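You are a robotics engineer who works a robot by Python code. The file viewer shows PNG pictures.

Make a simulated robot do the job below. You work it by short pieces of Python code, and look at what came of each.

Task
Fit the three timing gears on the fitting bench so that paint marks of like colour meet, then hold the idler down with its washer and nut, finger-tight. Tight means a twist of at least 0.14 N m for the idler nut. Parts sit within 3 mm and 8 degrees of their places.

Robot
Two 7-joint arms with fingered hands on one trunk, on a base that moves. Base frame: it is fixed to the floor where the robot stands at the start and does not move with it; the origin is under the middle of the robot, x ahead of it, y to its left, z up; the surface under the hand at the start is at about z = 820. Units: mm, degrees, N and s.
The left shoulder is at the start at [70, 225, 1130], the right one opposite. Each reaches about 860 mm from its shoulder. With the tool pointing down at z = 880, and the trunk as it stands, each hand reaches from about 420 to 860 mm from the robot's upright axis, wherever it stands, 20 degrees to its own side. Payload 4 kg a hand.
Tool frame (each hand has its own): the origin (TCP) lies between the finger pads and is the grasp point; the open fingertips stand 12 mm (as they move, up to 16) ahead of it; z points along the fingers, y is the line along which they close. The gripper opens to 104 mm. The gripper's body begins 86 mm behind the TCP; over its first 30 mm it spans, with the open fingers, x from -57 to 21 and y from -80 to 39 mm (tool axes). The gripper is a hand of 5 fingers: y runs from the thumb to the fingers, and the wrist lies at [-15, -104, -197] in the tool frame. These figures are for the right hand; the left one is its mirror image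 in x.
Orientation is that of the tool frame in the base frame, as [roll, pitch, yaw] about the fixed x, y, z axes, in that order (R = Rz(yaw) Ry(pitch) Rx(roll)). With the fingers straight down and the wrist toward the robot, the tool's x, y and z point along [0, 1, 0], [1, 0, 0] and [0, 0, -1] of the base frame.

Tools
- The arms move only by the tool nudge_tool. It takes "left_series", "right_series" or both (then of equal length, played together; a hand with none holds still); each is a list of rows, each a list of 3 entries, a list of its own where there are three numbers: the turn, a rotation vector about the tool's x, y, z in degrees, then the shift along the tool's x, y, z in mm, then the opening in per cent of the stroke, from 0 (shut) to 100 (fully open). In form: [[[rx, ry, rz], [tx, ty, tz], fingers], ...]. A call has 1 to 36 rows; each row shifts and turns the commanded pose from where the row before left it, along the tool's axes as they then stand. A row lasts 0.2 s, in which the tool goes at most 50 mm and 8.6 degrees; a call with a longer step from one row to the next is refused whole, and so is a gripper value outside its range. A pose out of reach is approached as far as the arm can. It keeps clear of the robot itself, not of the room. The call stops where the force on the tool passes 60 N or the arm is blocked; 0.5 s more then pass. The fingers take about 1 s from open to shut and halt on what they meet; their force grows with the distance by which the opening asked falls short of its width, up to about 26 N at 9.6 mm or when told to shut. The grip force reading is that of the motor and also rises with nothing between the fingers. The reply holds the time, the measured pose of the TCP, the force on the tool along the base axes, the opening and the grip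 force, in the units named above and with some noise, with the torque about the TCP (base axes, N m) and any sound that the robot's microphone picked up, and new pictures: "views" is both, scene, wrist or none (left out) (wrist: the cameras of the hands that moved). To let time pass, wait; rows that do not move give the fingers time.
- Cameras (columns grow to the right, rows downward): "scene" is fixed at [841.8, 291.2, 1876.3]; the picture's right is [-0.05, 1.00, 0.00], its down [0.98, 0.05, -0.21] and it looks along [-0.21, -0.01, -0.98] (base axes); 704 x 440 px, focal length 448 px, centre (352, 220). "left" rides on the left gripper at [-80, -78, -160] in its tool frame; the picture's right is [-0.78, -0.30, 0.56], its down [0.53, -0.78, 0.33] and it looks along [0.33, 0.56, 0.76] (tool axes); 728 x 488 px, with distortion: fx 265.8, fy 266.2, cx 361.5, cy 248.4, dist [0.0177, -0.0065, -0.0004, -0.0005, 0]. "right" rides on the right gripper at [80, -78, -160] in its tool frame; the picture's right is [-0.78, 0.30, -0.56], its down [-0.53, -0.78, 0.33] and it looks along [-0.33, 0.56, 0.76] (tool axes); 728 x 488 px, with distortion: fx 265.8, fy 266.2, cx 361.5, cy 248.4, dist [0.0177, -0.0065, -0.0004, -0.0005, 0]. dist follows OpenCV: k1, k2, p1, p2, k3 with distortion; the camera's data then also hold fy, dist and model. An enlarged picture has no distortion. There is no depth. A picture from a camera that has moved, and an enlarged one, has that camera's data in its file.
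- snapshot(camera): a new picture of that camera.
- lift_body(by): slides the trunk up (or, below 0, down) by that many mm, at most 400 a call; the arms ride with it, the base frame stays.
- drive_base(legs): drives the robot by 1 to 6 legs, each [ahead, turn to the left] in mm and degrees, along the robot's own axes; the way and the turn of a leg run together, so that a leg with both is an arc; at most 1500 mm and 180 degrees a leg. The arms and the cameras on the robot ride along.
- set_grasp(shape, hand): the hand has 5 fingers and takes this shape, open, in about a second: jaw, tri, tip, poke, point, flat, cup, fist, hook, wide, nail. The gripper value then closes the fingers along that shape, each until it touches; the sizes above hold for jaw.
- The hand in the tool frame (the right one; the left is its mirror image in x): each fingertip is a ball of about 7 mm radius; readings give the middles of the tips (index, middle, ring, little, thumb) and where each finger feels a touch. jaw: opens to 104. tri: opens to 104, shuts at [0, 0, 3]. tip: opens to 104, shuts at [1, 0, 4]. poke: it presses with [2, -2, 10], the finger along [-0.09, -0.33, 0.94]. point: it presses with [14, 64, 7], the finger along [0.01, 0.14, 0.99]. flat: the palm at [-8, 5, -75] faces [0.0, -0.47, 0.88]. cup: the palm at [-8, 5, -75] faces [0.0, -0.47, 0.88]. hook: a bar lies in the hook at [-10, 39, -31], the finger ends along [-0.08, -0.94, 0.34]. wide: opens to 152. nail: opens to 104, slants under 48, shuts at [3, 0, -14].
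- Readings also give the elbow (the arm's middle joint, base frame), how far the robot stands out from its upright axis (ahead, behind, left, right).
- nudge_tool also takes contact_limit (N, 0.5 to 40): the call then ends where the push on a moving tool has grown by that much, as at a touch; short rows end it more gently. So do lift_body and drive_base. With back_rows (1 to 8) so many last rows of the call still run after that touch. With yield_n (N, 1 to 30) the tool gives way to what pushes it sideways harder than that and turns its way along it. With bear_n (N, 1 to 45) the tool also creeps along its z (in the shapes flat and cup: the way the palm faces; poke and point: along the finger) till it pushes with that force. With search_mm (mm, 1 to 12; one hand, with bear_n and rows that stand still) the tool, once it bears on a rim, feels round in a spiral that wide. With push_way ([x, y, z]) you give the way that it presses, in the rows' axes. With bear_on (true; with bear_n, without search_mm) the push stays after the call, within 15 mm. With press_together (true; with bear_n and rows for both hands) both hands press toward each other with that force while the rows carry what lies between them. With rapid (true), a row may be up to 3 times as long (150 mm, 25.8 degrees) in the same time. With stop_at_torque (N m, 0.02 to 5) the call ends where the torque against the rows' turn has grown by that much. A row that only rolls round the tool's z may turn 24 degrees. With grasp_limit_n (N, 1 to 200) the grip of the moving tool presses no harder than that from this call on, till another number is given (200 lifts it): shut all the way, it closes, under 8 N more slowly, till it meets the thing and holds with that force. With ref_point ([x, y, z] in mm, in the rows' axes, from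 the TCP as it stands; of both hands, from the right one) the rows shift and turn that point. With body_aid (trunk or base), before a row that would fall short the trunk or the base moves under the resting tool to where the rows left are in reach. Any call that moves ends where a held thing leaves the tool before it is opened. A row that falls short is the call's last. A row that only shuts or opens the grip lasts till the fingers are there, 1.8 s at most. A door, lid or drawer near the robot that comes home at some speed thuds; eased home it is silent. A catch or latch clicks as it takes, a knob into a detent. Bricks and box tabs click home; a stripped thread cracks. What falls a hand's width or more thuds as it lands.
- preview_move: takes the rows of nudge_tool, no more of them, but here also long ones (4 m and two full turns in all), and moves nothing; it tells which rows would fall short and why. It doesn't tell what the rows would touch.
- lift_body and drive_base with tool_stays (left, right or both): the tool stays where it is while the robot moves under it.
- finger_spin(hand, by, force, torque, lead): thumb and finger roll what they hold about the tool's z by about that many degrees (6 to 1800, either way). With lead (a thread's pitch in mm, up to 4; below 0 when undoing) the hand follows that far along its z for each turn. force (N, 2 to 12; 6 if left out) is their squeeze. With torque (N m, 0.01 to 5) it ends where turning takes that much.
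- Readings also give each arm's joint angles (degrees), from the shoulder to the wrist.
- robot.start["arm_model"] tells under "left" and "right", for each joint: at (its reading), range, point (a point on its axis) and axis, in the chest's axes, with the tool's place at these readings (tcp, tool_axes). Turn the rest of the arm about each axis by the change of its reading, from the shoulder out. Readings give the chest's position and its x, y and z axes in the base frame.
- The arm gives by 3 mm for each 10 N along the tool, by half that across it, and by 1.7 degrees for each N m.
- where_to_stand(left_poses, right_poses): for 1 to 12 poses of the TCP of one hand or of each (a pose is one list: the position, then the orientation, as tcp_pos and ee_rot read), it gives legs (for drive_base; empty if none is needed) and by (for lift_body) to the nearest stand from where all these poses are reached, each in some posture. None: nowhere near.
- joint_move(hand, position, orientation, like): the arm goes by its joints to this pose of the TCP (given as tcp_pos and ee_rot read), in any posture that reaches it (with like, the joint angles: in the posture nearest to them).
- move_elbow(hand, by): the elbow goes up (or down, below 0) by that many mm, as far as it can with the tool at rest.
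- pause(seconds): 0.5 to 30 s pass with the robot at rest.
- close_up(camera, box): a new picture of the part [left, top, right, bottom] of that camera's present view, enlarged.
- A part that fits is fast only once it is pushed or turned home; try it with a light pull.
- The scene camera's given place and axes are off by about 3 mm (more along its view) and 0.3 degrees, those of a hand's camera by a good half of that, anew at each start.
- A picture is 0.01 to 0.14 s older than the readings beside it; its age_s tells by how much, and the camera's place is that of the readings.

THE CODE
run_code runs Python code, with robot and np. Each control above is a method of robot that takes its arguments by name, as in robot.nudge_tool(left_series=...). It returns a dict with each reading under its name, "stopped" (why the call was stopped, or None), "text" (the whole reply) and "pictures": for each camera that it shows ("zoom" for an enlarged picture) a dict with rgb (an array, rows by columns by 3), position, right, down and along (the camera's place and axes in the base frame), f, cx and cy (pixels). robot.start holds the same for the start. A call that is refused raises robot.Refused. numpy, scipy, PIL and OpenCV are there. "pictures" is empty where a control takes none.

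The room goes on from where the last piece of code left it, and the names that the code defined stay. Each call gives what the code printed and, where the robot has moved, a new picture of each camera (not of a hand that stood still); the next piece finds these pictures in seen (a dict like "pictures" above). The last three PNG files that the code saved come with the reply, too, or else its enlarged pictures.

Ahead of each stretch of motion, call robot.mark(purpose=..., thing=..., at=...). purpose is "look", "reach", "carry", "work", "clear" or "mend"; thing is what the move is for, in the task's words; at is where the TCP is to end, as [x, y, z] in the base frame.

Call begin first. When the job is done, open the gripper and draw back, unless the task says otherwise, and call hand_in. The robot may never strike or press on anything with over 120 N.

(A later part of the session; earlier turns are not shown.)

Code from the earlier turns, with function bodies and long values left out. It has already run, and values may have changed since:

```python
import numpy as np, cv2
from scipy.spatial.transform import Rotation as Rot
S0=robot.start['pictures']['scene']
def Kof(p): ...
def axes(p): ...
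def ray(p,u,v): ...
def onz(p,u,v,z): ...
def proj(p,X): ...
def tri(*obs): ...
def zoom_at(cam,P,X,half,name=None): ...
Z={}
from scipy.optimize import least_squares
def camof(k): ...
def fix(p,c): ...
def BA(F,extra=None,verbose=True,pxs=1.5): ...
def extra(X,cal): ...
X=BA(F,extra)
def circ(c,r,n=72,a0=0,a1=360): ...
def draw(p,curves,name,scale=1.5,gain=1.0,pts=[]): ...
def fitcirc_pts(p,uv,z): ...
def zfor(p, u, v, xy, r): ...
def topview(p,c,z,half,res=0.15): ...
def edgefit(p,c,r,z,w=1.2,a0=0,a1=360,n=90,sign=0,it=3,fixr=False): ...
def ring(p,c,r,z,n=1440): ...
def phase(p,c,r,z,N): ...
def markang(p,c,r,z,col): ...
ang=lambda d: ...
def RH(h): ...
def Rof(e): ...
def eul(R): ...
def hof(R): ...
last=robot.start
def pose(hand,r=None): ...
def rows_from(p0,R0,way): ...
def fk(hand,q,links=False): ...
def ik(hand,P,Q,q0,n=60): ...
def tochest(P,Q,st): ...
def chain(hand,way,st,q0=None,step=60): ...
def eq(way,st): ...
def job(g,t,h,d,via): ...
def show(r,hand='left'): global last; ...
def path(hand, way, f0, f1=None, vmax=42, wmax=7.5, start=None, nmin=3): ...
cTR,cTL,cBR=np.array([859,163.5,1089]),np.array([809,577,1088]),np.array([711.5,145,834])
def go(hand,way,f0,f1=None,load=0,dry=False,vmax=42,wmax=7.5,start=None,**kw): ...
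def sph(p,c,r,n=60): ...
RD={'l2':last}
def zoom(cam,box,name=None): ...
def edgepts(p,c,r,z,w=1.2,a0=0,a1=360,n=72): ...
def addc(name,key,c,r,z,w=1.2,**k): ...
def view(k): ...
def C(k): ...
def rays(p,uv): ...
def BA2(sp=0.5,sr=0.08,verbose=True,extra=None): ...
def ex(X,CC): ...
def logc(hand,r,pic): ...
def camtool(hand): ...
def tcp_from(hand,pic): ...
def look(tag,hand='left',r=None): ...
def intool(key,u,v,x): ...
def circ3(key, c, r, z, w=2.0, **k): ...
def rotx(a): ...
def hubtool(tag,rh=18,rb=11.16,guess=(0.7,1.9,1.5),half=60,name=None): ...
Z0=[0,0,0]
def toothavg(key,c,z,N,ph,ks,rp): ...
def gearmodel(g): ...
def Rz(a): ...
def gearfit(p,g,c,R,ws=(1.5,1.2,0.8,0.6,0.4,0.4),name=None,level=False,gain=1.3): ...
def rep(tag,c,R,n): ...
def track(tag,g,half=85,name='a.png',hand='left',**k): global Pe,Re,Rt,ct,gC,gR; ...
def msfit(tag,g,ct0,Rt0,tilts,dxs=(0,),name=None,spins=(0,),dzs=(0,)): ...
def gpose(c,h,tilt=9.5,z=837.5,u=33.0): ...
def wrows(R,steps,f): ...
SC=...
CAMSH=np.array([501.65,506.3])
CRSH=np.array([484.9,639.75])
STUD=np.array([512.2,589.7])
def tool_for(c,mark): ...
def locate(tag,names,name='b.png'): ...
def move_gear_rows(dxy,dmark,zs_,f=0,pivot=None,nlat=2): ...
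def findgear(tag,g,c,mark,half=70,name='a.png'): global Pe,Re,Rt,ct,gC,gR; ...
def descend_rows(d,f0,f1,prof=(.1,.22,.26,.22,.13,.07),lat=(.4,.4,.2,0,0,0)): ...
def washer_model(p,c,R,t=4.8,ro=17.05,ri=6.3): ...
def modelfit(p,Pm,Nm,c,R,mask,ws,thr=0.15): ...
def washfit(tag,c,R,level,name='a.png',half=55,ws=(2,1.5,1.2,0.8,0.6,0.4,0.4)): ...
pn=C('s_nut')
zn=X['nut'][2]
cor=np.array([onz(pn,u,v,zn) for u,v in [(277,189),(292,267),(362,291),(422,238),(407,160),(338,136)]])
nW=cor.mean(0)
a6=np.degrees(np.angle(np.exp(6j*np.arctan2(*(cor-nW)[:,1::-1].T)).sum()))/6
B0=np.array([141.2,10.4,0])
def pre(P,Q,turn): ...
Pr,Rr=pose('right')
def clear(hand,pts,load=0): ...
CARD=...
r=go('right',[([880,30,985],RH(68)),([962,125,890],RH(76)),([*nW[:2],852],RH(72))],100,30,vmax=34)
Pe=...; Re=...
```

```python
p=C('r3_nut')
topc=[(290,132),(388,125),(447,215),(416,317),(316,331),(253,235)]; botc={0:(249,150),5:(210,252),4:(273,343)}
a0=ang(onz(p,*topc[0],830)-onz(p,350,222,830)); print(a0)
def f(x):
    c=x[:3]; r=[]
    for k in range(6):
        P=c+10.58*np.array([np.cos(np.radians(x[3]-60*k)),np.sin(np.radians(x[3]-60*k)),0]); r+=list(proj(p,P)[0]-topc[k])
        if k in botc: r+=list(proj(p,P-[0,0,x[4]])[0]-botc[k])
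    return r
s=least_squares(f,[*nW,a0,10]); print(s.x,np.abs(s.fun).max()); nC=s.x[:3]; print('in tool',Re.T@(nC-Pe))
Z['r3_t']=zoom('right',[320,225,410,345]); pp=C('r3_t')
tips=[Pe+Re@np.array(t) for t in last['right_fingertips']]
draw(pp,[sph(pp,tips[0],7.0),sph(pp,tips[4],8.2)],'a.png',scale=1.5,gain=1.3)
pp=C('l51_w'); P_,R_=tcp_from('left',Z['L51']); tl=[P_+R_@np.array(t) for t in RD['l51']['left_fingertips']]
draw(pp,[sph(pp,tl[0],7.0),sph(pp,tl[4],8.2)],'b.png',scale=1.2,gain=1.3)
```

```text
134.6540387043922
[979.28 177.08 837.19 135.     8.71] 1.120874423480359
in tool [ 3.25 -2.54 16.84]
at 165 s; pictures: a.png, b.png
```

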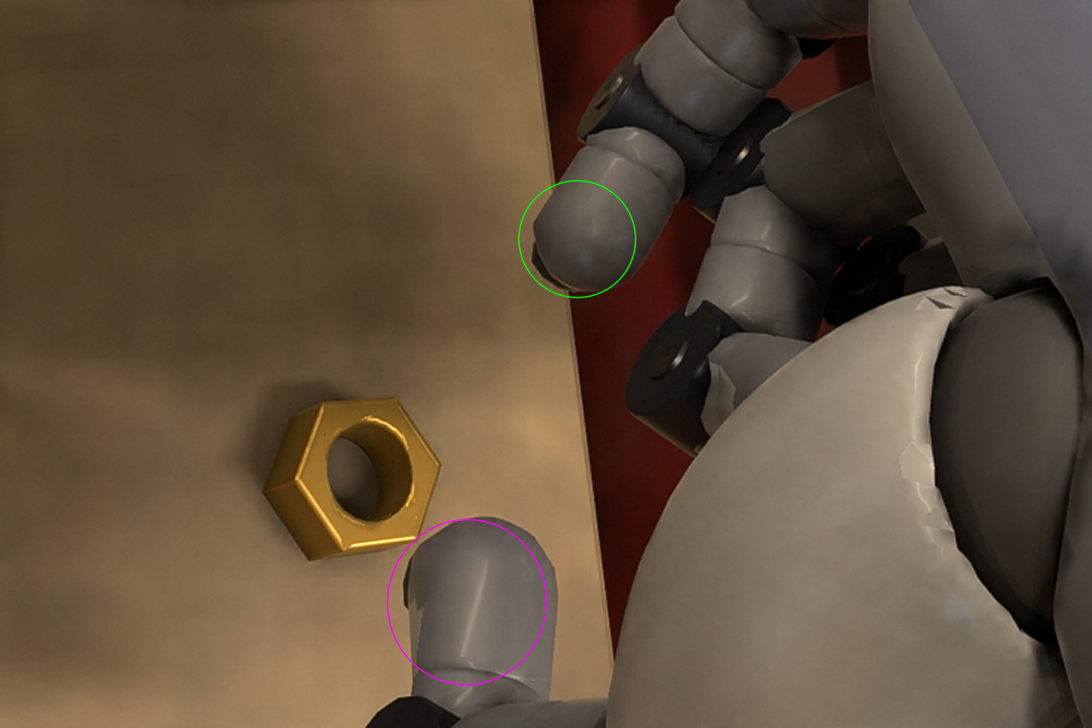

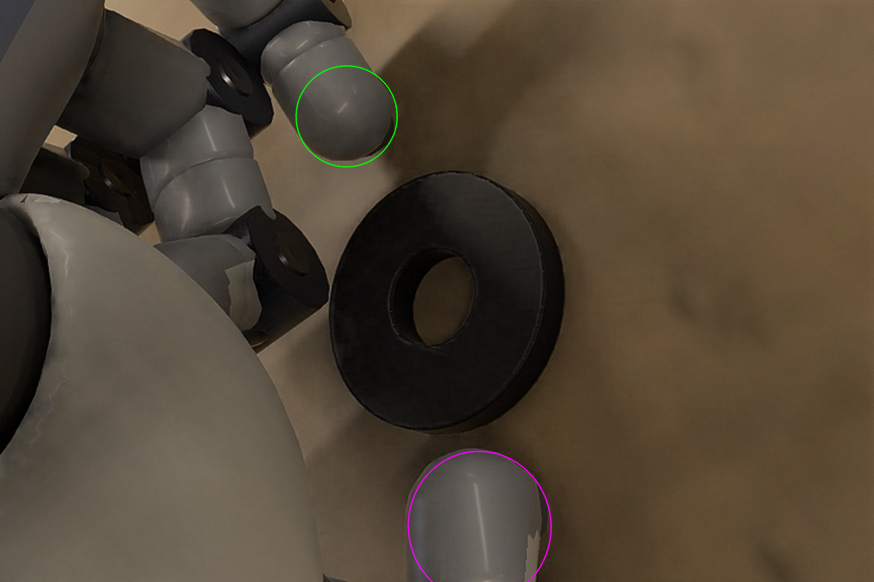

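```python
def nutpick(key,topc,botc,c0,tiltfree=False,rc=10.97,hh=9.2):
    p=C(key); ks=list(topc); a0=ang(onz(p,*topc[ks[0]],c0[2])-c0)+60*ks[0]
    def Rn(x): return Rot.from_rotvec(np.radians([x[4]*tiltfree,x[5]*tiltfree,0])).as_matrix()@Rz(x[3])
    def f(x):
        r=[]
        for D,z in ((topc,0),(botc,-hh)):
            for k,uv in D.items(): r+=list(proj(p,x[:3]+Rn(x)@[rc*np.cos(np.radians(-60*k)),rc*np.sin(np.radians(-60*k)),z])[0]-uv)
        return r+[x[4]*.01,x[5]*.01]
    s=least_squares(f,[*c0,a0,0,0]); print('nut',s.x,np.abs(s.fun).max()); return s.x[:3],Rn(s.x)
nC,nR=nutpick('r3_nut',dict(enumerate(topc)),botc,np.r_[nW[:2],830]); print(Re.T@(nC-Pe))
HN=55; Rg=RH(HN); T=nC-Rg@np.array([1.1,0.9,0]); zt=nC[2]-9.2-7.0+4.0
robot.mark(purpose='reach',thing='idler nut',at=[982,178,814])
r=go('right',[([*T[:2],836],RH(66)),([*T[:2],824],Rg),([*T[:2],zt],Rg)],30,29,start=(Pe,Re),vmax=8,wmax=5)
if r:
    look('r4','right'); Pe,Re=tcp_from('right',Z['R4']); Z['r4_nut']=zoom_at('right',Z['R4'],nC,45)
    hexp=lambda c,R,z:np.array([c+R@[10.97*np.cos(np.radians(60*k)),10.97*np.sin(np.radians(60*k)),z] for k in range(7)])
    draw(C('r4_nut'),[hexp(nC,nR,0),hexp(nC,nR,-9.2)],'a.png',scale=1,gain=1.3); print(Re.T@(nC-Pe))
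```

```text
nut [982.93 178.93 830.37 134.99   0.     0.  ] 1.2552976516060426
[ 0.36  0.34 23.67]
8 rows; card clearance [19.  5.  9.] every row is in reach
t 166.8 stopped: None | pos [984.2 177.4 817.6] h 54.50 tilt [-0.08  0.06] | F [-0.7, -0.5, -0.3] T [-0.04, -0.04, -0.01] | w 31.9 gf 0.0
   tips [[2.1, 23.5, -13.5], [-9.0, -4.2, -47.1], [-24.5, -7.2, -55.0], [-35.1, -8.7, -61.7], [1.5, -23.0, -15.5]] q [47.6, 50.4, -20.3, 47.7, 62.9, -60.8, -24.5]
    ["right joints allow a turn about the tool's z of: [100.0, -20.0]", 'robot x, y, heading: [142.7, 6.9, 54.1]']
[  2.69   0.36 -14.28]
at 167 s; pictures: scene, right, a.png
```

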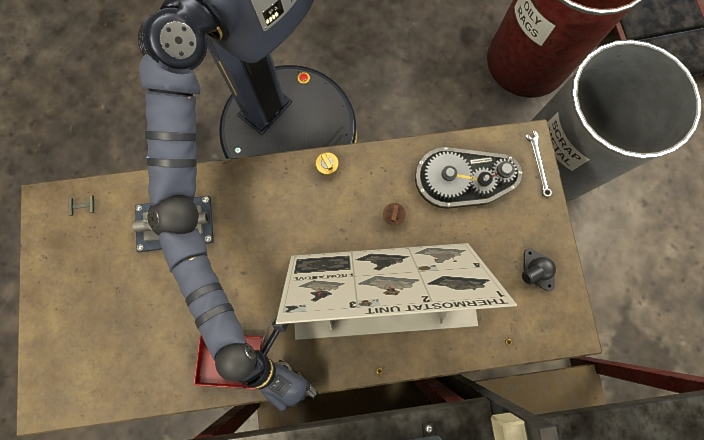

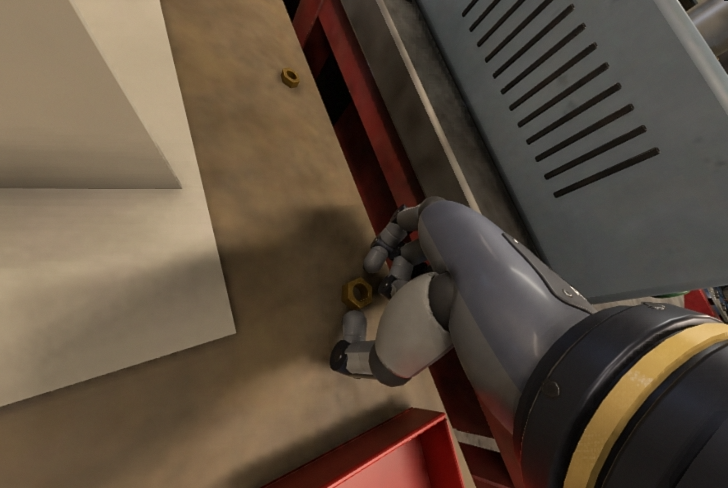

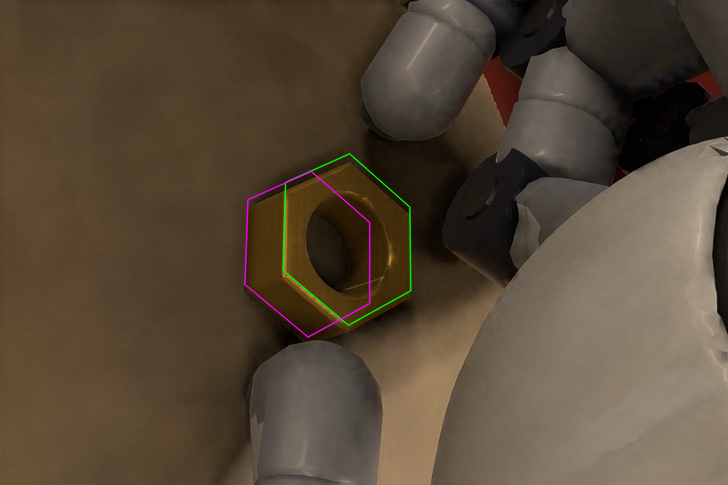

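```python
def nut_model(p,c,R,hh=9.2,af=9.5,ri=6.45):
    v=R.T@(p['position']-c); P=[];Nn=[]
    for k in range(6):
        a=np.radians(30+60*k); n=np.array([np.cos(a),np.sin(a),0]); t=np.array([-n[1],n[0],0])
        for s in np.linspace(-4.3,4.3,9):
            P.append(n*af+t*s); Nn.append(n)
            if n@(v-n*af)>25: P.append(n*af+t*s-[0,0,hh]); Nn.append(n)
    for a in np.linspace(0,2*np.pi,30,endpoint=False):
        n=np.array([np.cos(a),np.sin(a),0]); P.append(n*ri); Nn.append(n)
    return np.array(P),np.array(Nn)
def nutfit(tag,c,R,mask=(1,1,1),name='a.png',half=40,ws=(1.2,1.0,0.8,0.6,0.4,0.4),starts=((0,0,0,0),)):
    K=tag[0].upper()+tag[1:]; k=tag+'_nut'
    if k not in Z: Z[k]=zoom_at('right',Z[K],c,half)
    p=C(k); out=[]
    for s in starts:
        R0_=R@Rz(s[3]); out.append(modelfit(p,*nut_model(p,c,R0_),c+np.array(s[:3]),R0_,mask,ws,thr=0.08))
    c,R,n=max(out,key=lambda t:t[2])
    if name: draw(p,[hexp(c,R,0),hexp(c,R,-9.2),circ([0,0,0],6.45)@R.T+c],name,scale=1.3,gain=1.5)
    Pe,Re=tcp_from('right',Z[K]); ct=Re.T@(c-Pe); Rt=Re.T@R
    print(tag,'n',n,'top',c,'corner %.1f'%ang(R[:,0]),'tilt',np.degrees(R[:2,2]),'| in tool',ct,'axis',np.degrees(Rt[:2,2]))
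    return c,R,ct,Rt
nutfit('r3',nC,nR,mask=(0,0,1),name=None)
nC,nR,ct,Rt=nutfit('r4',nC,nR,mask=(0,0,1),starts=[(0,0,0,0),(-.5,-.7,0,0)])
```

```text
r3 n 68 top [982.9  178.98 830.37] corner 134.7 tilt [0. 0.] | in tool [ 0.15  0.44 24.17] axis [-0.16 -0.1 ]
r4 n 73 top [982.92 178.05 829.83] corner 134.6 tilt [0. 0.] | in tool [  2.18  -0.36 -13.73] axis [0.02 0.05]
at 167 s; pictures: a.png
```

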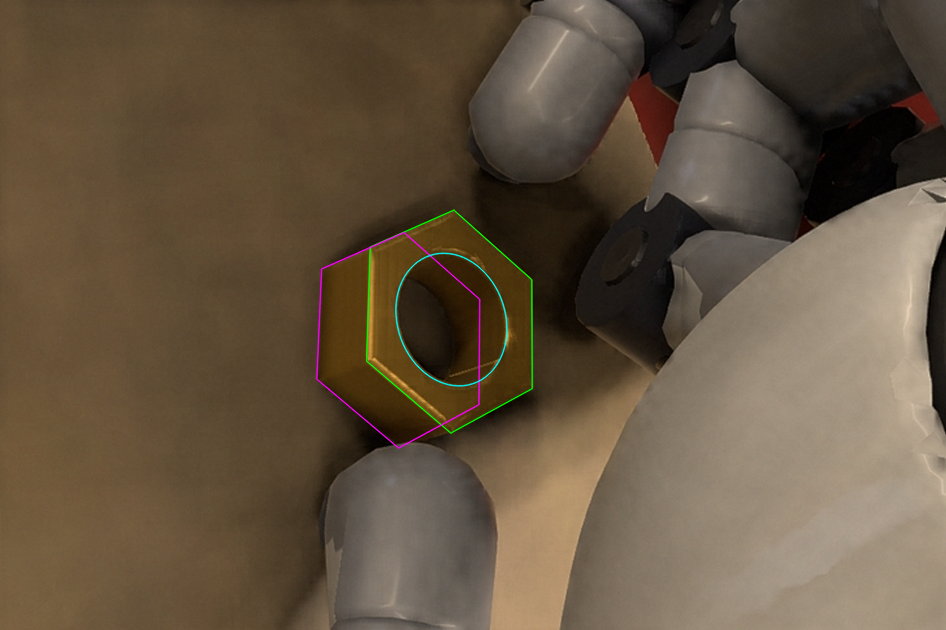

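```python
r=robot.nudge_tool(right_series=[[Z0,[0.6,-0.4,1.2],29],[Z0,[0.3,-0.2,0.8],29],[Z0,Z0,29],[Z0,Z0,29],[Z0,Z0,29]],bear_n=3); show(r,'right')
r=robot.nudge_tool(right_series=[[Z0,Z0,0],[Z0,Z0,0]],bear_n=3,grasp_limit_n=6); show(r,'right')
look('r5','right'); Pe,Re=tcp_from('right',Z['R5'])
nC,nR,ct,Rt=nutfit('r5',nC,nR,mask=(0,0,1),ws=(2,1.5,1.2,0.8,0.6,0.4),starts=[(dx,dy,0,a) for dx,dy in ((0,0),(-1,-1.5),(1,1.5)) for a in (0,5,10)])
```

```text
t 168.0 stopped: None | pos [983.  178.5 812.9] h 54.50 tilt [0.09 0.3 ] | F [0.5, 0.2, 3.0] T [0.08, -0.06, -0.01] | w 30.4 gf 0.2
   tips [[1.3, 22.2, -13.5], [-9.0, -4.2, -47.1], [-24.5, -7.2, -55.0], [-35.1, -8.7, -61.7], [1.5, -23.0, -15.5]] q [47.0, 50.2, -20.1, 47.6, 63.1, -60.0, -24.7]
    ['right_touch: [[5.6, 17.4, -6.5], -, -, -, -]', "right joints allow a turn about the tool's z of: [100.0, -20.0]", 'robot x, y, heading: [142.7, 6.9, 54.1]']
t 169.1 stopped: None | pos [982.9 178.3 812.5] h 54.50 tilt [0.09 0.3 ] | F [1.2, -0.2, 3.3] T [0.07, 0.04, 0.02] | w 16.6 gf 6.1
   tips [[2.2, 13.6, -13.6], [-9.2, -2.8, -49.2], [-24.6, -6.8, -56.5], [-35.8, -8.6, -63.1], [3.1, -16.8, -15.2]] q [47.0, 50.2, -20.1, 47.6, 63.1, -60.1, -24.7]
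    ['right_touch: [[4.9, 12.7, -10.3], -, -, -, [0.8, -11.7, -13.2]]', "right joints allow a turn about the tool's z of: [100.0, -20.0]", 'robot x, y, heading: [142.7, 6.9, 54.1]']
r5 n 52 top [981.44 177.41 832.4 ] corner 137.6 tilt [0. 0.] | in tool [  1.12  -0.96 -19.39] axis [0.06 0.26]
at 169 s; pictures: scene, right, a.png
```

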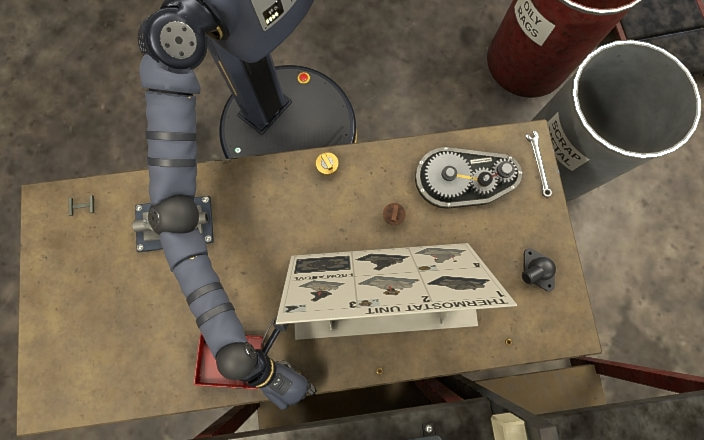

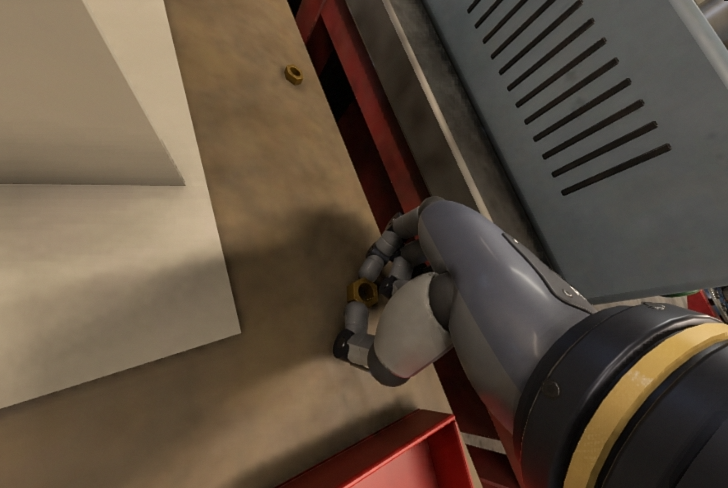

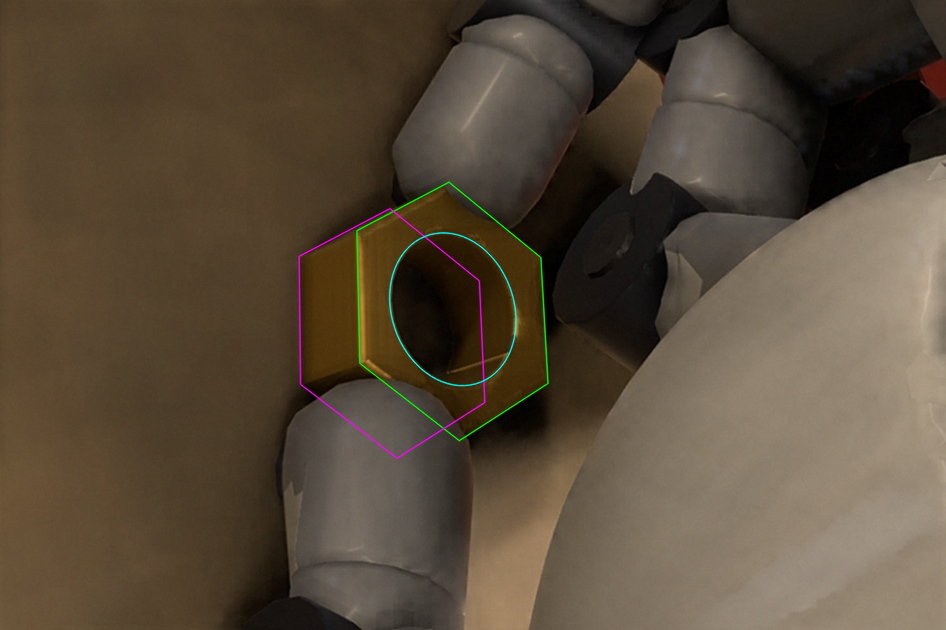

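```python
robot.mark(purpose='carry',thing='idler nut',at=[512,590,880])
ct=np.array([1.6,-0.3,-16.6])
r=go('right',[(Pe+[0,0,10],RH(57)),(Pe+[0,0,36],RH(72))],0,start=(Pe,Re),vmax=9,wmax=5)
look('r6','right'); Pe,Re=tcp_from('right',Z['R6'])
nC,nR,ct,Rt=nutfit('r6',Pe+Re@ct,Re@Rt,ws=(2,1.5,1.2,0.8,0.6,0.4),starts=[(0,0,dz,a) for dz in (0,-2,-4) for a in (-4,0,5,10)])
```

```text
7 rows; card clearance [21.  2.  9.] every row is in reach
t 170.9 stopped: None | pos [981.9 176.7 849.4] h 72.10 tilt [-0.13  0.25] | F [-0.1, 0.1, -0.6] T [-0.03, -0.01, -0.04] | w 13.6 gf 6.4
   tips [[3.8, 13.0, -13.3], [-9.1, -1.4, -58.8], [-24.8, -4.1, -66.5], [-36.3, -6.1, -70.6], [2.9, -17.0, -15.0]] q [58.2, 48.5, -20.1, 35.2, 69.8, -70.7, -50.5]
    ['right_touch: [[3.4, 9.5, -13.0], -, -, -, [1.3, -10.0, -11.9]]', "right joints allow a turn about the tool's z of: [120.0, -10.0]", 'robot x, y, heading: [142.7, 6.9, 54.1]']
r6 n 59 top [981.05 177.33 866.32] corner 156.6 tilt [0.76 1.01] | in tool [  1.31  -0.34 -18.44] axis [-0.22  1.35]
at 171 s; pictures: scene, right, a.png
```

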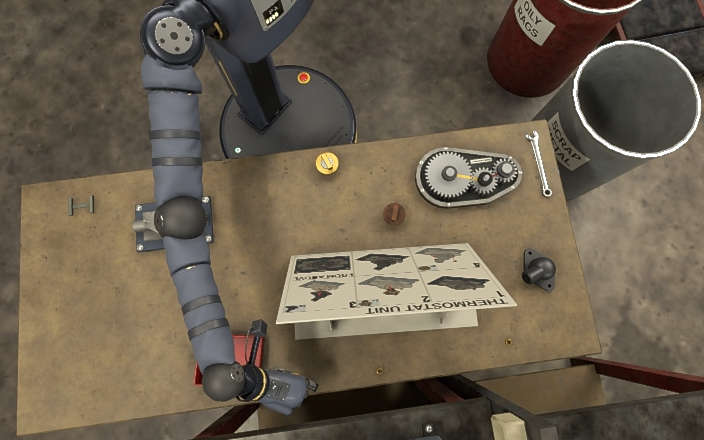

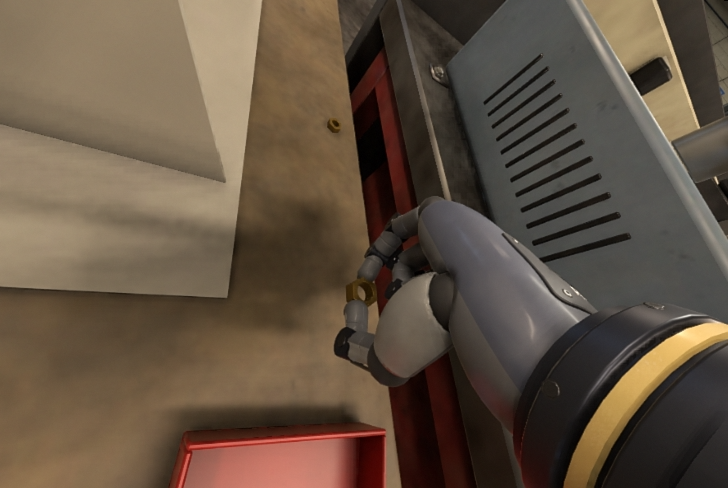

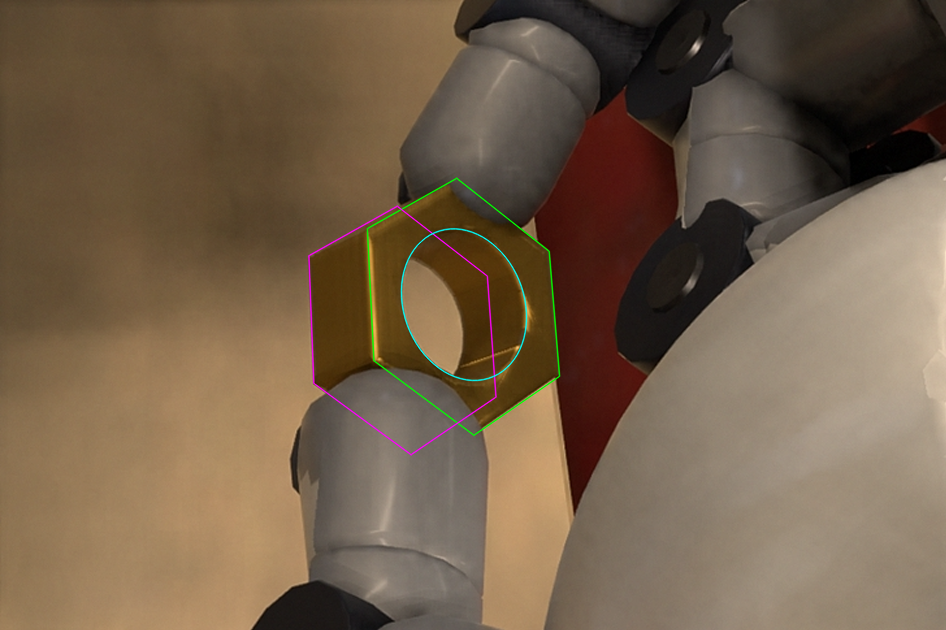

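```python
tcam=camtool('right')[0]
def atz(ct,z): return tcam+(ct-tcam)*(z-tcam[2])/(ct[2]-tcam[2])
ct=atz(ct,-16.3); print(ct)
Rn=RH(70)@Rot.from_rotvec(np.radians([0.7,0,0])).as_matrix(); T=np.r_[STUD,887+9.2+9]-Rn@ct
robot.mark(purpose='carry',thing='idler nut',at=[512,590,880])
r=go('right',[([960,115,888],RH(76)),([865,20,950],RH(74)),([690,35,975],RH(72)),([590,230,975],RH(70)),([527,490,945],RH(70)),([T[0],T[1]-12,912],Rn),(T,Rn)],0,start=(Pe,Re),vmax=38)
if r:
    print('elbow',r['right_elbow']); look('r7','right'); Pe,Re=tcp_from('right',Z['R7'])
    nC,nR,ct7,Rt=nutfit('r7',Pe+Re@ct,Re@Rt,ws=(1.5,1.2,0.8,0.6,0.4),half=55); print(atz(ct7,-16.3))
```

```text
[  0.13   0.81 -16.3 ]
29 rows; card clearance [37.  0.  9.] every row is in reach
t 177.8 stopped: None | pos [511.7 589.2 887.4] h 69.90 tilt [-0.27 -0.75] | F [0.3, 0.0, -0.5] T [0.01, -0.01, -0.02] | w 13.7 gf 6.0
   tips [[4.0, 12.8, -13.9], [-9.1, -1.4, -58.8], [-24.8, -4.1, -66.5], [-36.3, -6.1, -70.6], [2.9, -17.0, -15.0]] q [66.9, 1.0, -54.9, 61.4, 33.1, -74.8, 31.6]
    ['right_touch: [[3.4, 9.5, -12.0], -, -, -, [3.2, -10.0, -14.2]]', "right joints allow a turn about the tool's z of: [60.0, -60.0]", 'robot x, y, heading: [142.7, 6.9, 54.1]']
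elbow [535.6, 187.4, 1014.7]
r7 n 55 top [511.82 589.39 904.65] corner 153.7 tilt [4.91 2.21] | in tool [  0.77   0.12 -17.3 ] axis [-3.86  2.87]
[  0.21   0.66 -16.3 ]
at 178 s; pictures: scene, right, a.png
```

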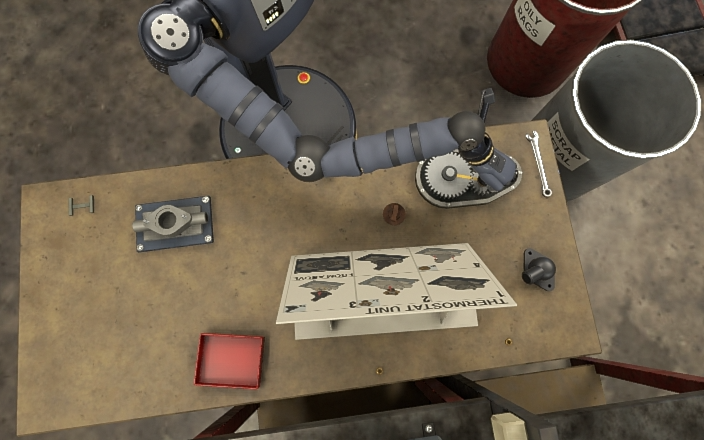

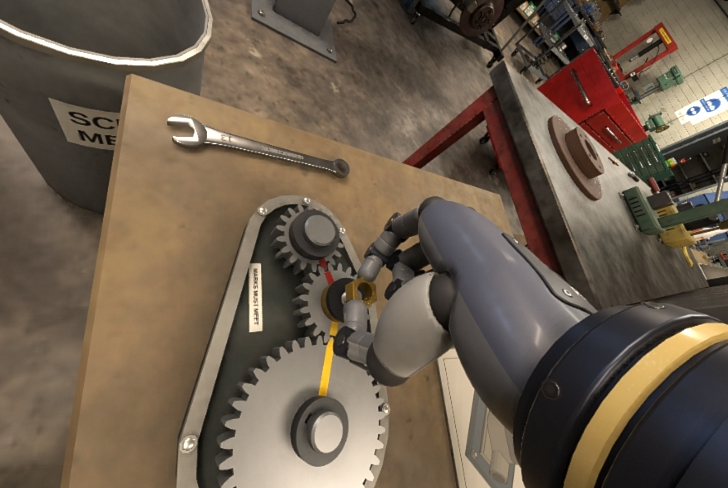

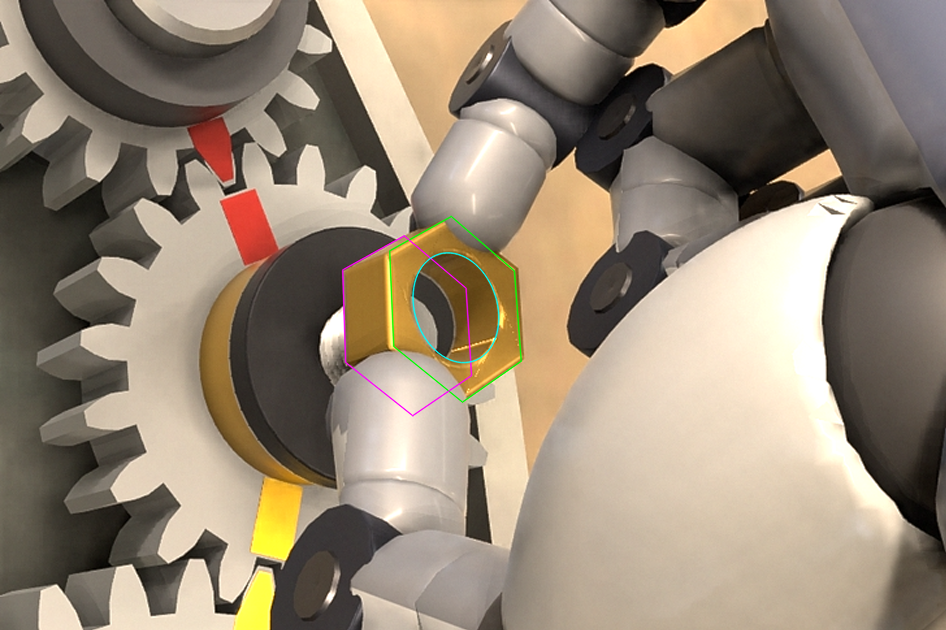

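```python
_zoom_at=zoom_at
def locate_r(tag,names,name='b.png'):
    global zoom_at
    zoom_at=lambda cam,P,Xp,half,nm=None:_zoom_at('right',P,Xp,half,nm)
    try: return locate(tag,names,name)
    finally: zoom_at=_zoom_at
W,sh=locate_r('r7','GFED'); top=W([*STUD,887])
for nm,xy,r_ in (('cam',CAMSH,9.48),('crank',CRSH,11.48)):
    cp=W([*xy,877.8]); Z['r7_'+nm]=zoom_at('right',Z['R7'],cp,34); print(nm,cp,edgefit(C('r7_'+nm),cp,r_,cp[2],w=.8))
Z['r7_n2']=zoom_at('right',Z['R7'],nC-[0,0,6],26); p=C('r7_n2')
c=Pe+Re@atz(ct7,-16.3); R6=Re@tcp_from('right',Z['R6'])[1].T@nutfit('r6',tcp_from('right',Z['R6'])[0]+tcp_from('right',Z['R6'])[1]@ct,Rz(156.6),mask=(0,0,1),name=None)[1]
draw(p,[hexp(c,R6,0),hexp(c,R6,-9.2),circ([0,0,-9.2],6.45)@R6.T+c,circ(top,4.96),circ(top-[0,0,1],6)],'a.png',scale=1.3)
print('err',c-9.2*R6[:,2]-top)
```

```text
G [ 3.48 -0.23] 4.2 0.97
   F [2.99 0.07] 3.81 0.57
   E [2.99 0.41] 3.74 0.54
   D [3.23 0.4 ] 3.77 0.58
   shift [3.4  0.07 0.48 0.17] res [-0.02 -0.02  0.03  0.09  0.04 -0.08 -0.05  0.01  0.13  0.04]
cam [505.05 506.37 878.28] (array([504.89, 506.44]), 9.48, 0.91)
crank [487.9  639.77 878.28] (array([487.88, 640.1 ]), 11.66, 0.56)
r6 n 53 top [981.69 177.72 865.32] corner 157.0 tilt [0. 0.] | in tool [  0.68   0.19 -17.43] axis [0.2  0.18]
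err [-2.86 -0.28  6.96]
at 178 s; pictures: b.png, a.png
```

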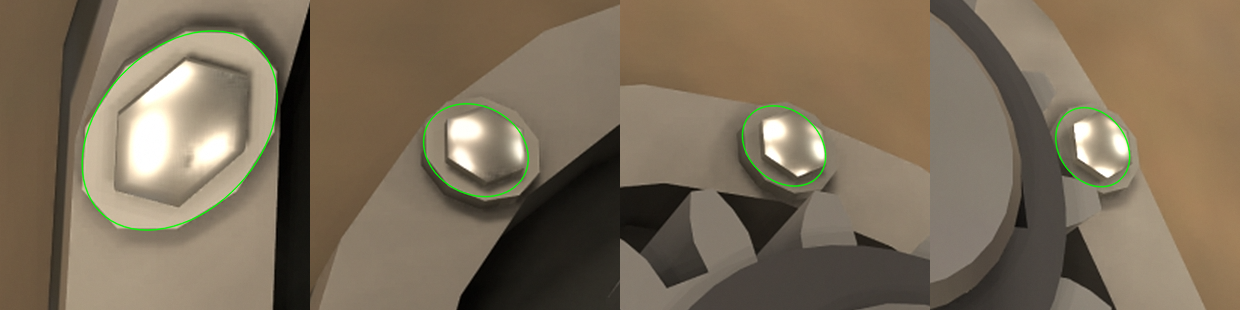

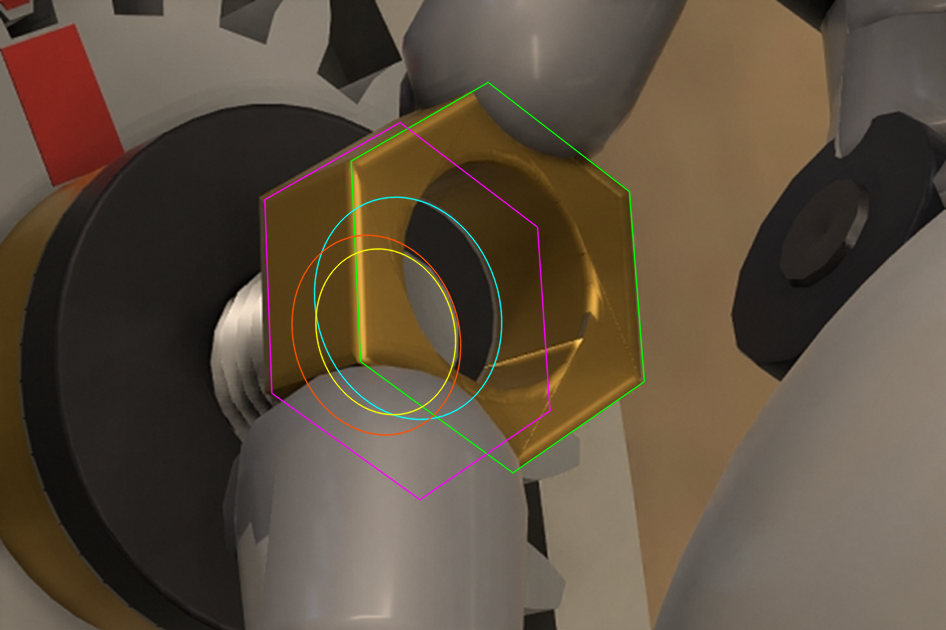

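```python
ct=atz(ct7,-16.6); Rt=Re.T@R6; err=Pe+Re@ct-9.2*R6[:,2]-top; print(err)
r=robot.nudge_tool(right_series=wrows(Re,[[-err[0]*.45,-err[1]*.45,-1.5],[-err[0]*.4,-err[1]*.4,-2.3],[-err[0]*.15,-err[1]*.15,-1.7]],0)); show(r,'right')
def studview(tag,name='a.png',zn=-16.6):
    global Pe,Re,top,nC,nR,W
    look(tag,'right'); K='R'+tag[1:]; Pe,Re=tcp_from('right',Z[K]); obs=[]
    # the case, from the two shaft ends and screw G
    for nm,Pw,r_,hf in (('cam',np.r_[CAMSH,877.8],9.48,36),('crank',np.r_[CRSH,877.8],11.48,30),('G',SC['G'],4.19,22)):
        g=Pw+[3.2,0.2,0]; k=tag+'_'+nm; Z[k]=zoom_at('right',Z[K],g,hf)
        cand=[edgefit(C(k),g[:2]+d,r_,g[2],w=1.0) for d in [(0,0),(1.2,0),(-1.2,0),(0,1.2),(0,-1.2),(1.2,1.2),(-1.2,-1.2),(-2.4,0)]]
        cand=[t for t in cand if abs(t[1]-r_)<0.15]
        if cand:
            c,rr,q=max(cand,key=lambda t:t[2]); print('  ',nm,c-Pw[:2],rr,q)
            if q>0.55: obs.append((Pw,C(k)['position'],np.r_[c,g[2]]))
    f=lambda x:[v for S,o,E in obs for v in (o+(S+x-o)*(E[2]-o[2])/(S[2]+x[2]-o[2])-E)[:2]/0.15]+[x[2]/2]
    s=least_squares(f,np.zeros(3)); top=np.r_[STUD,887]+s.x; print('   shift',s.x,'res',s.fun*.15)
    Z[tag+'_nut']=zoom_at('right',Z[K],Pe+Re@ct-[0,0,6],26)
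    return top
top=studview('r8')
nC,nR,c8,Rt8=nutfit('r8',Pe+Re@ct,Re@Rt,mask=(0,0,1),ws=(0.8,0.6,0.4,0.4),name=None); nC=Pe+Re@atz(c8,-16.6)
draw(C('r8_nut'),[hexp(nC,nR,0),hexp(nC,nR,-9.2),circ([0,0,-9.2],6.45)@nR.T+nC,circ(top,4.96),circ(top-[0,0,1],6)],'a.png',scale=1.3)
err=nC-9.2*nR[:,2]-top; print('err',err)
```

```text
[-3.07 -0.37  7.27]
t 178.7 stopped: None | pos [515.5 588.4 880.7] h 69.70 tilt [-0.41 -0.81] | F [-0.3, -0.6, 0.2] T [-0.02, 0.01, 0.01] | w 13.7 gf 6.0
   tips [[4.0, 12.8, -13.9], [-9.1, -1.4, -58.8], [-24.8, -4.1, -66.5], [-36.3, -6.1, -70.6], [2.9, -17.0, -15.0]] q [66.5, 0.9, -54.8, 60.5, 33.0, -73.8, 31.2]
    ['right_touch: [[3.9, 8.1, -12.2], -, -, -, [3.1, -10.5, -14.5]]', "right joints allow a turn about the tool's z of: [60.0, -60.0]", 'robot x, y, heading: [142.7, 7.0, 54.1]']
   cam [3.98 0.49] 9.51 0.91
   G [3.92 0.34] 4.2 0.99
   shift [3.91 0.44 0.12] res [-0.01 -0.08  0.01  0.08  0.01]
r8 n 60 top [516.35 591.4  897.43] corner 154.5 tilt [0.23 1.09] | in tool [  0.11   1.03 -16.09] axis [0.2  0.18]
err [-0.16  0.93  1.63]
at 179 s; pictures: scene, right, a.png
```

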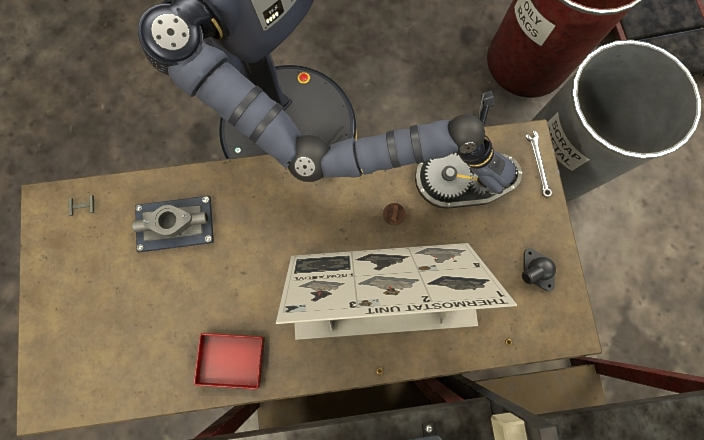

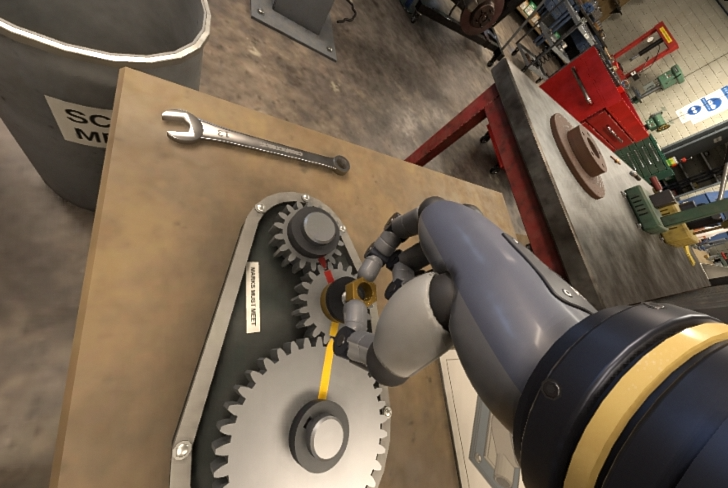

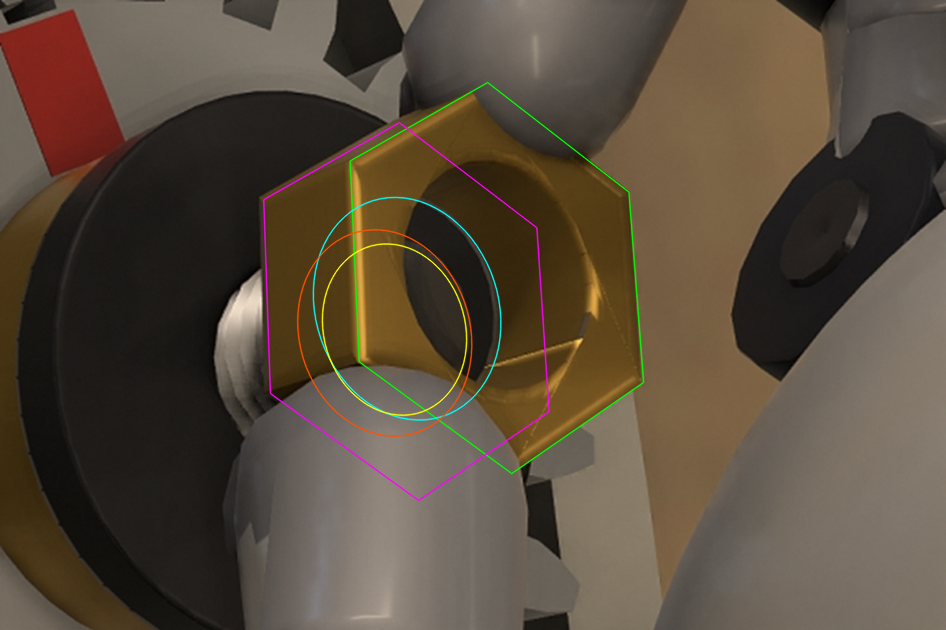

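```python
piv=nC-9.2*nR[:,2]; ax=np.cross(nR[:,2],[0,0,1.]); way=[]
for a,z in ((.5,-0.3),(1,-0.9),(1,-1.7),(1,-2.5),(1,-3.3),(1,-4.1),(1,-4.9),(1,-5.7),(1,-6.5)):
    Q=Rot.from_rotvec(ax*a).as_matrix(); way.append((piv+Q@(Pe-piv)+[-err[0]*a,-err[1]*a,z],Q@Re,0))
r=robot.nudge_tool(right_series=rows_from(Pe,Re,way),contact_limit=2.5); show(r,'right')
def nutcheck(tag,mask=(0,0,1),starts=((0,0,0,0),),zn=None):
    global nC,nR,ct,Rt
    top=studview(tag)
    nC,nR,c8,Rt=nutfit(tag,Pe+Re@ct,Re@Rt,mask=mask,ws=(1.2,0.8,0.6,0.4,0.4),name=None,starts=starts); ct=c8
    o=C(tag+'_nut')['position']; d=nC-o; t=((top-o)[:2]@d[:2])/(d[:2]@d[:2]); on=o+d*t
    print('free fit: bottom - stud top',nC-9.2*nR[:,2]-top,'| if on the axis',on-[0,0,9.2]-top)
    draw(C(tag+'_nut'),[hexp(nC,nR,0),hexp(nC,nR,-9.2),circ([0,0,-9.2],6.45)@nR.T+nC,circ(top,4.96),circ(top-[0,0,12.2],17)],'a.png',scale=1.3)
nutcheck('r9')
```

```text
t 180.7 stopped: None | pos [515.4 590.3 873.7] h 69.90 tilt [ 0.06 -0.13] | F [0.2, -0.5, 0.0] T [-0.04, 0.02, -0.03] | w 13.7 gf 5.6
   tips [[4.0, 12.8, -13.9], [-9.1, -1.4, -58.8], [-24.8, -4.1, -66.5], [-36.3, -6.1, -70.6], [2.9, -17.0, -15.0]] q [65.5, 1.4, -55.2, 61.6, 31.8, -72.8, 31.9]
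    ['right_touch: [[3.7, 9.1, -13.5], -, -, -, [2.7, -9.9, -13.8]]', "right joints allow a turn about the tool's z of: [60.0, -60.0]", 'robot x, y, heading: [142.7, 7.0, 54.1]']
   cam [ 3.12 -0.2 ] 9.48 0.91
   crank [ 2.6  -0.27] 11.55 0.67
   G [ 3.34 -0.65] 4.19 0.99
   shift [ 3.04 -0.37 -0.05] res [-0.11 -0.16  0.41 -0.12 -0.31  0.28 -0.  ]
r9 n 56 top [515.07 589.56 890.98] corner 154.9 tilt [-0.29  0.32] | in tool [  0.58   0.41 -17.03] axis [0.2  0.18]
free fit: bottom - stud top [-0.12  0.18 -5.17] | if on the axis [-0.12  0.25 -5.24]
at 181 s; pictures: scene, right, a.png
```

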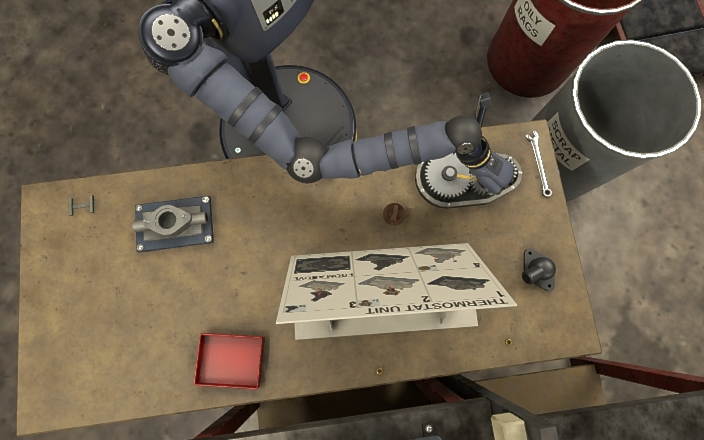

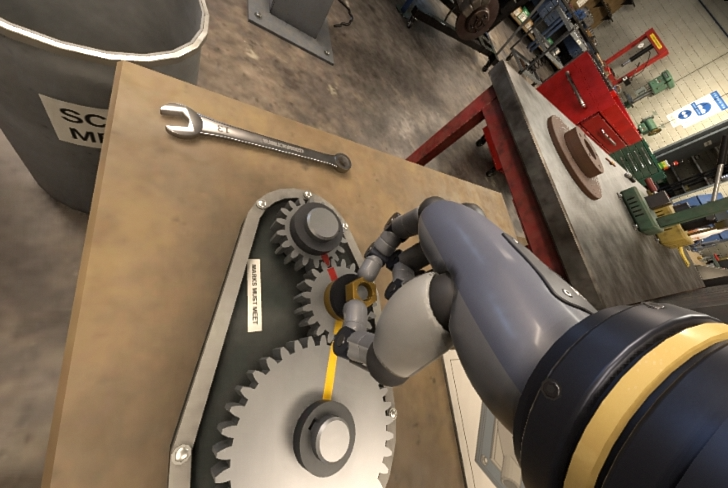

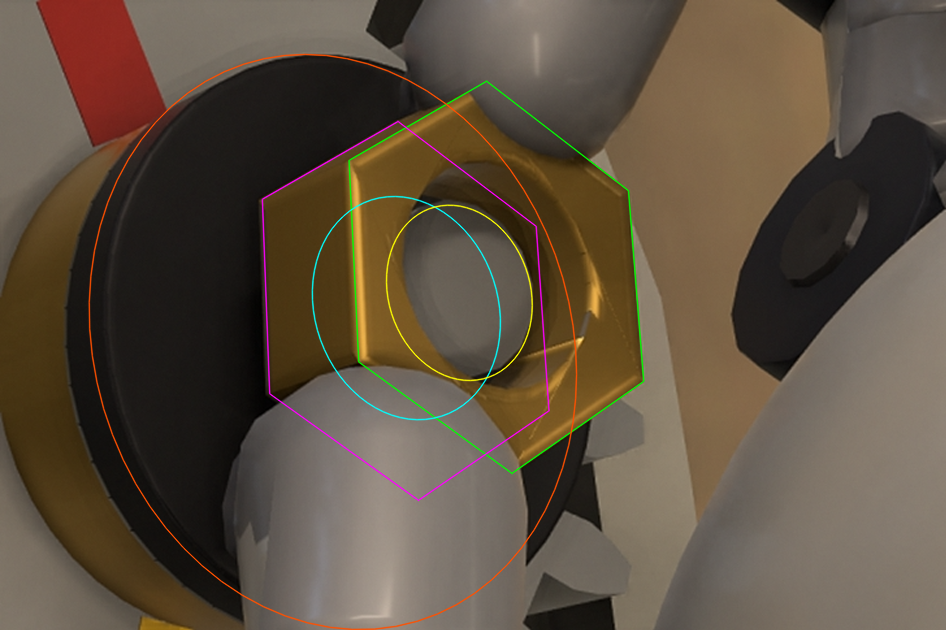

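```python
robot.mark(purpose='work',thing='idler nut',at=[514,590,868])
r=robot.nudge_tool(right_series=[[Z0,[0,0,0.8],0]]*10,contact_limit=2.5); show(r,'right')
nutcheck('r10')
```

```text
t 181.9 stopped: stopped in row 4 (right hand): the force on the tool changed by as much as was asked; the commanded pose now lies on the row's line, as far along as the tool got | pos [514.3 589.2 874.3] h 69.90 tilt [ 0.09 -0.03] | F [0.8, -0.7, 1.4] T [0.0, 0.0, -0.02] | w 13.6 gf 5.9
   tips [[3.4, 13.4, -14.2], [-9.1, -1.4, -58.8], [-24.8, -4.1, -66.5], [-36.3, -6.1, -70.6], [2.9, -17.0, -15.0]] q [66.2, 1.9, -56.7, 61.6, 33.1, -72.3, 32.7]
    ['right_touch: [[3.0, 9.3, -11.8], -, -, -, [2.5, -9.9, -13.9]]', "right joints allow a turn about the tool's z of: [60.0, -60.0]", 'robot x, y, heading: [142.7, 6.9, 54.1]', "stopped in row 4 (right hand): the force on the tool changed by as much as was asked; the commanded pose now lies on the row's line, as far along as the tool got"]
   cam [ 3.16 -0.17] 9.49 0.91
   crank [ 2.6  -0.25] 11.55 0.63
   G [ 3.4  -0.59] 4.19 0.99
   shift [ 3.08 -0.33 -0.07] res [-0.13 -0.15  0.45 -0.13 -0.32  0.27 -0.01]
r10 n 58 top [515.2  589.66 890.88] corner 154.9 tilt [-0.27  0.26] | in tool [ -0.13   0.74 -17.06] axis [0.2  0.18]
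free fit: bottom - stud top [-0.04  0.25 -5.25] | if on the axis [-0.13  0.27 -5.18]
at 182 s; pictures: scene, a.png
```

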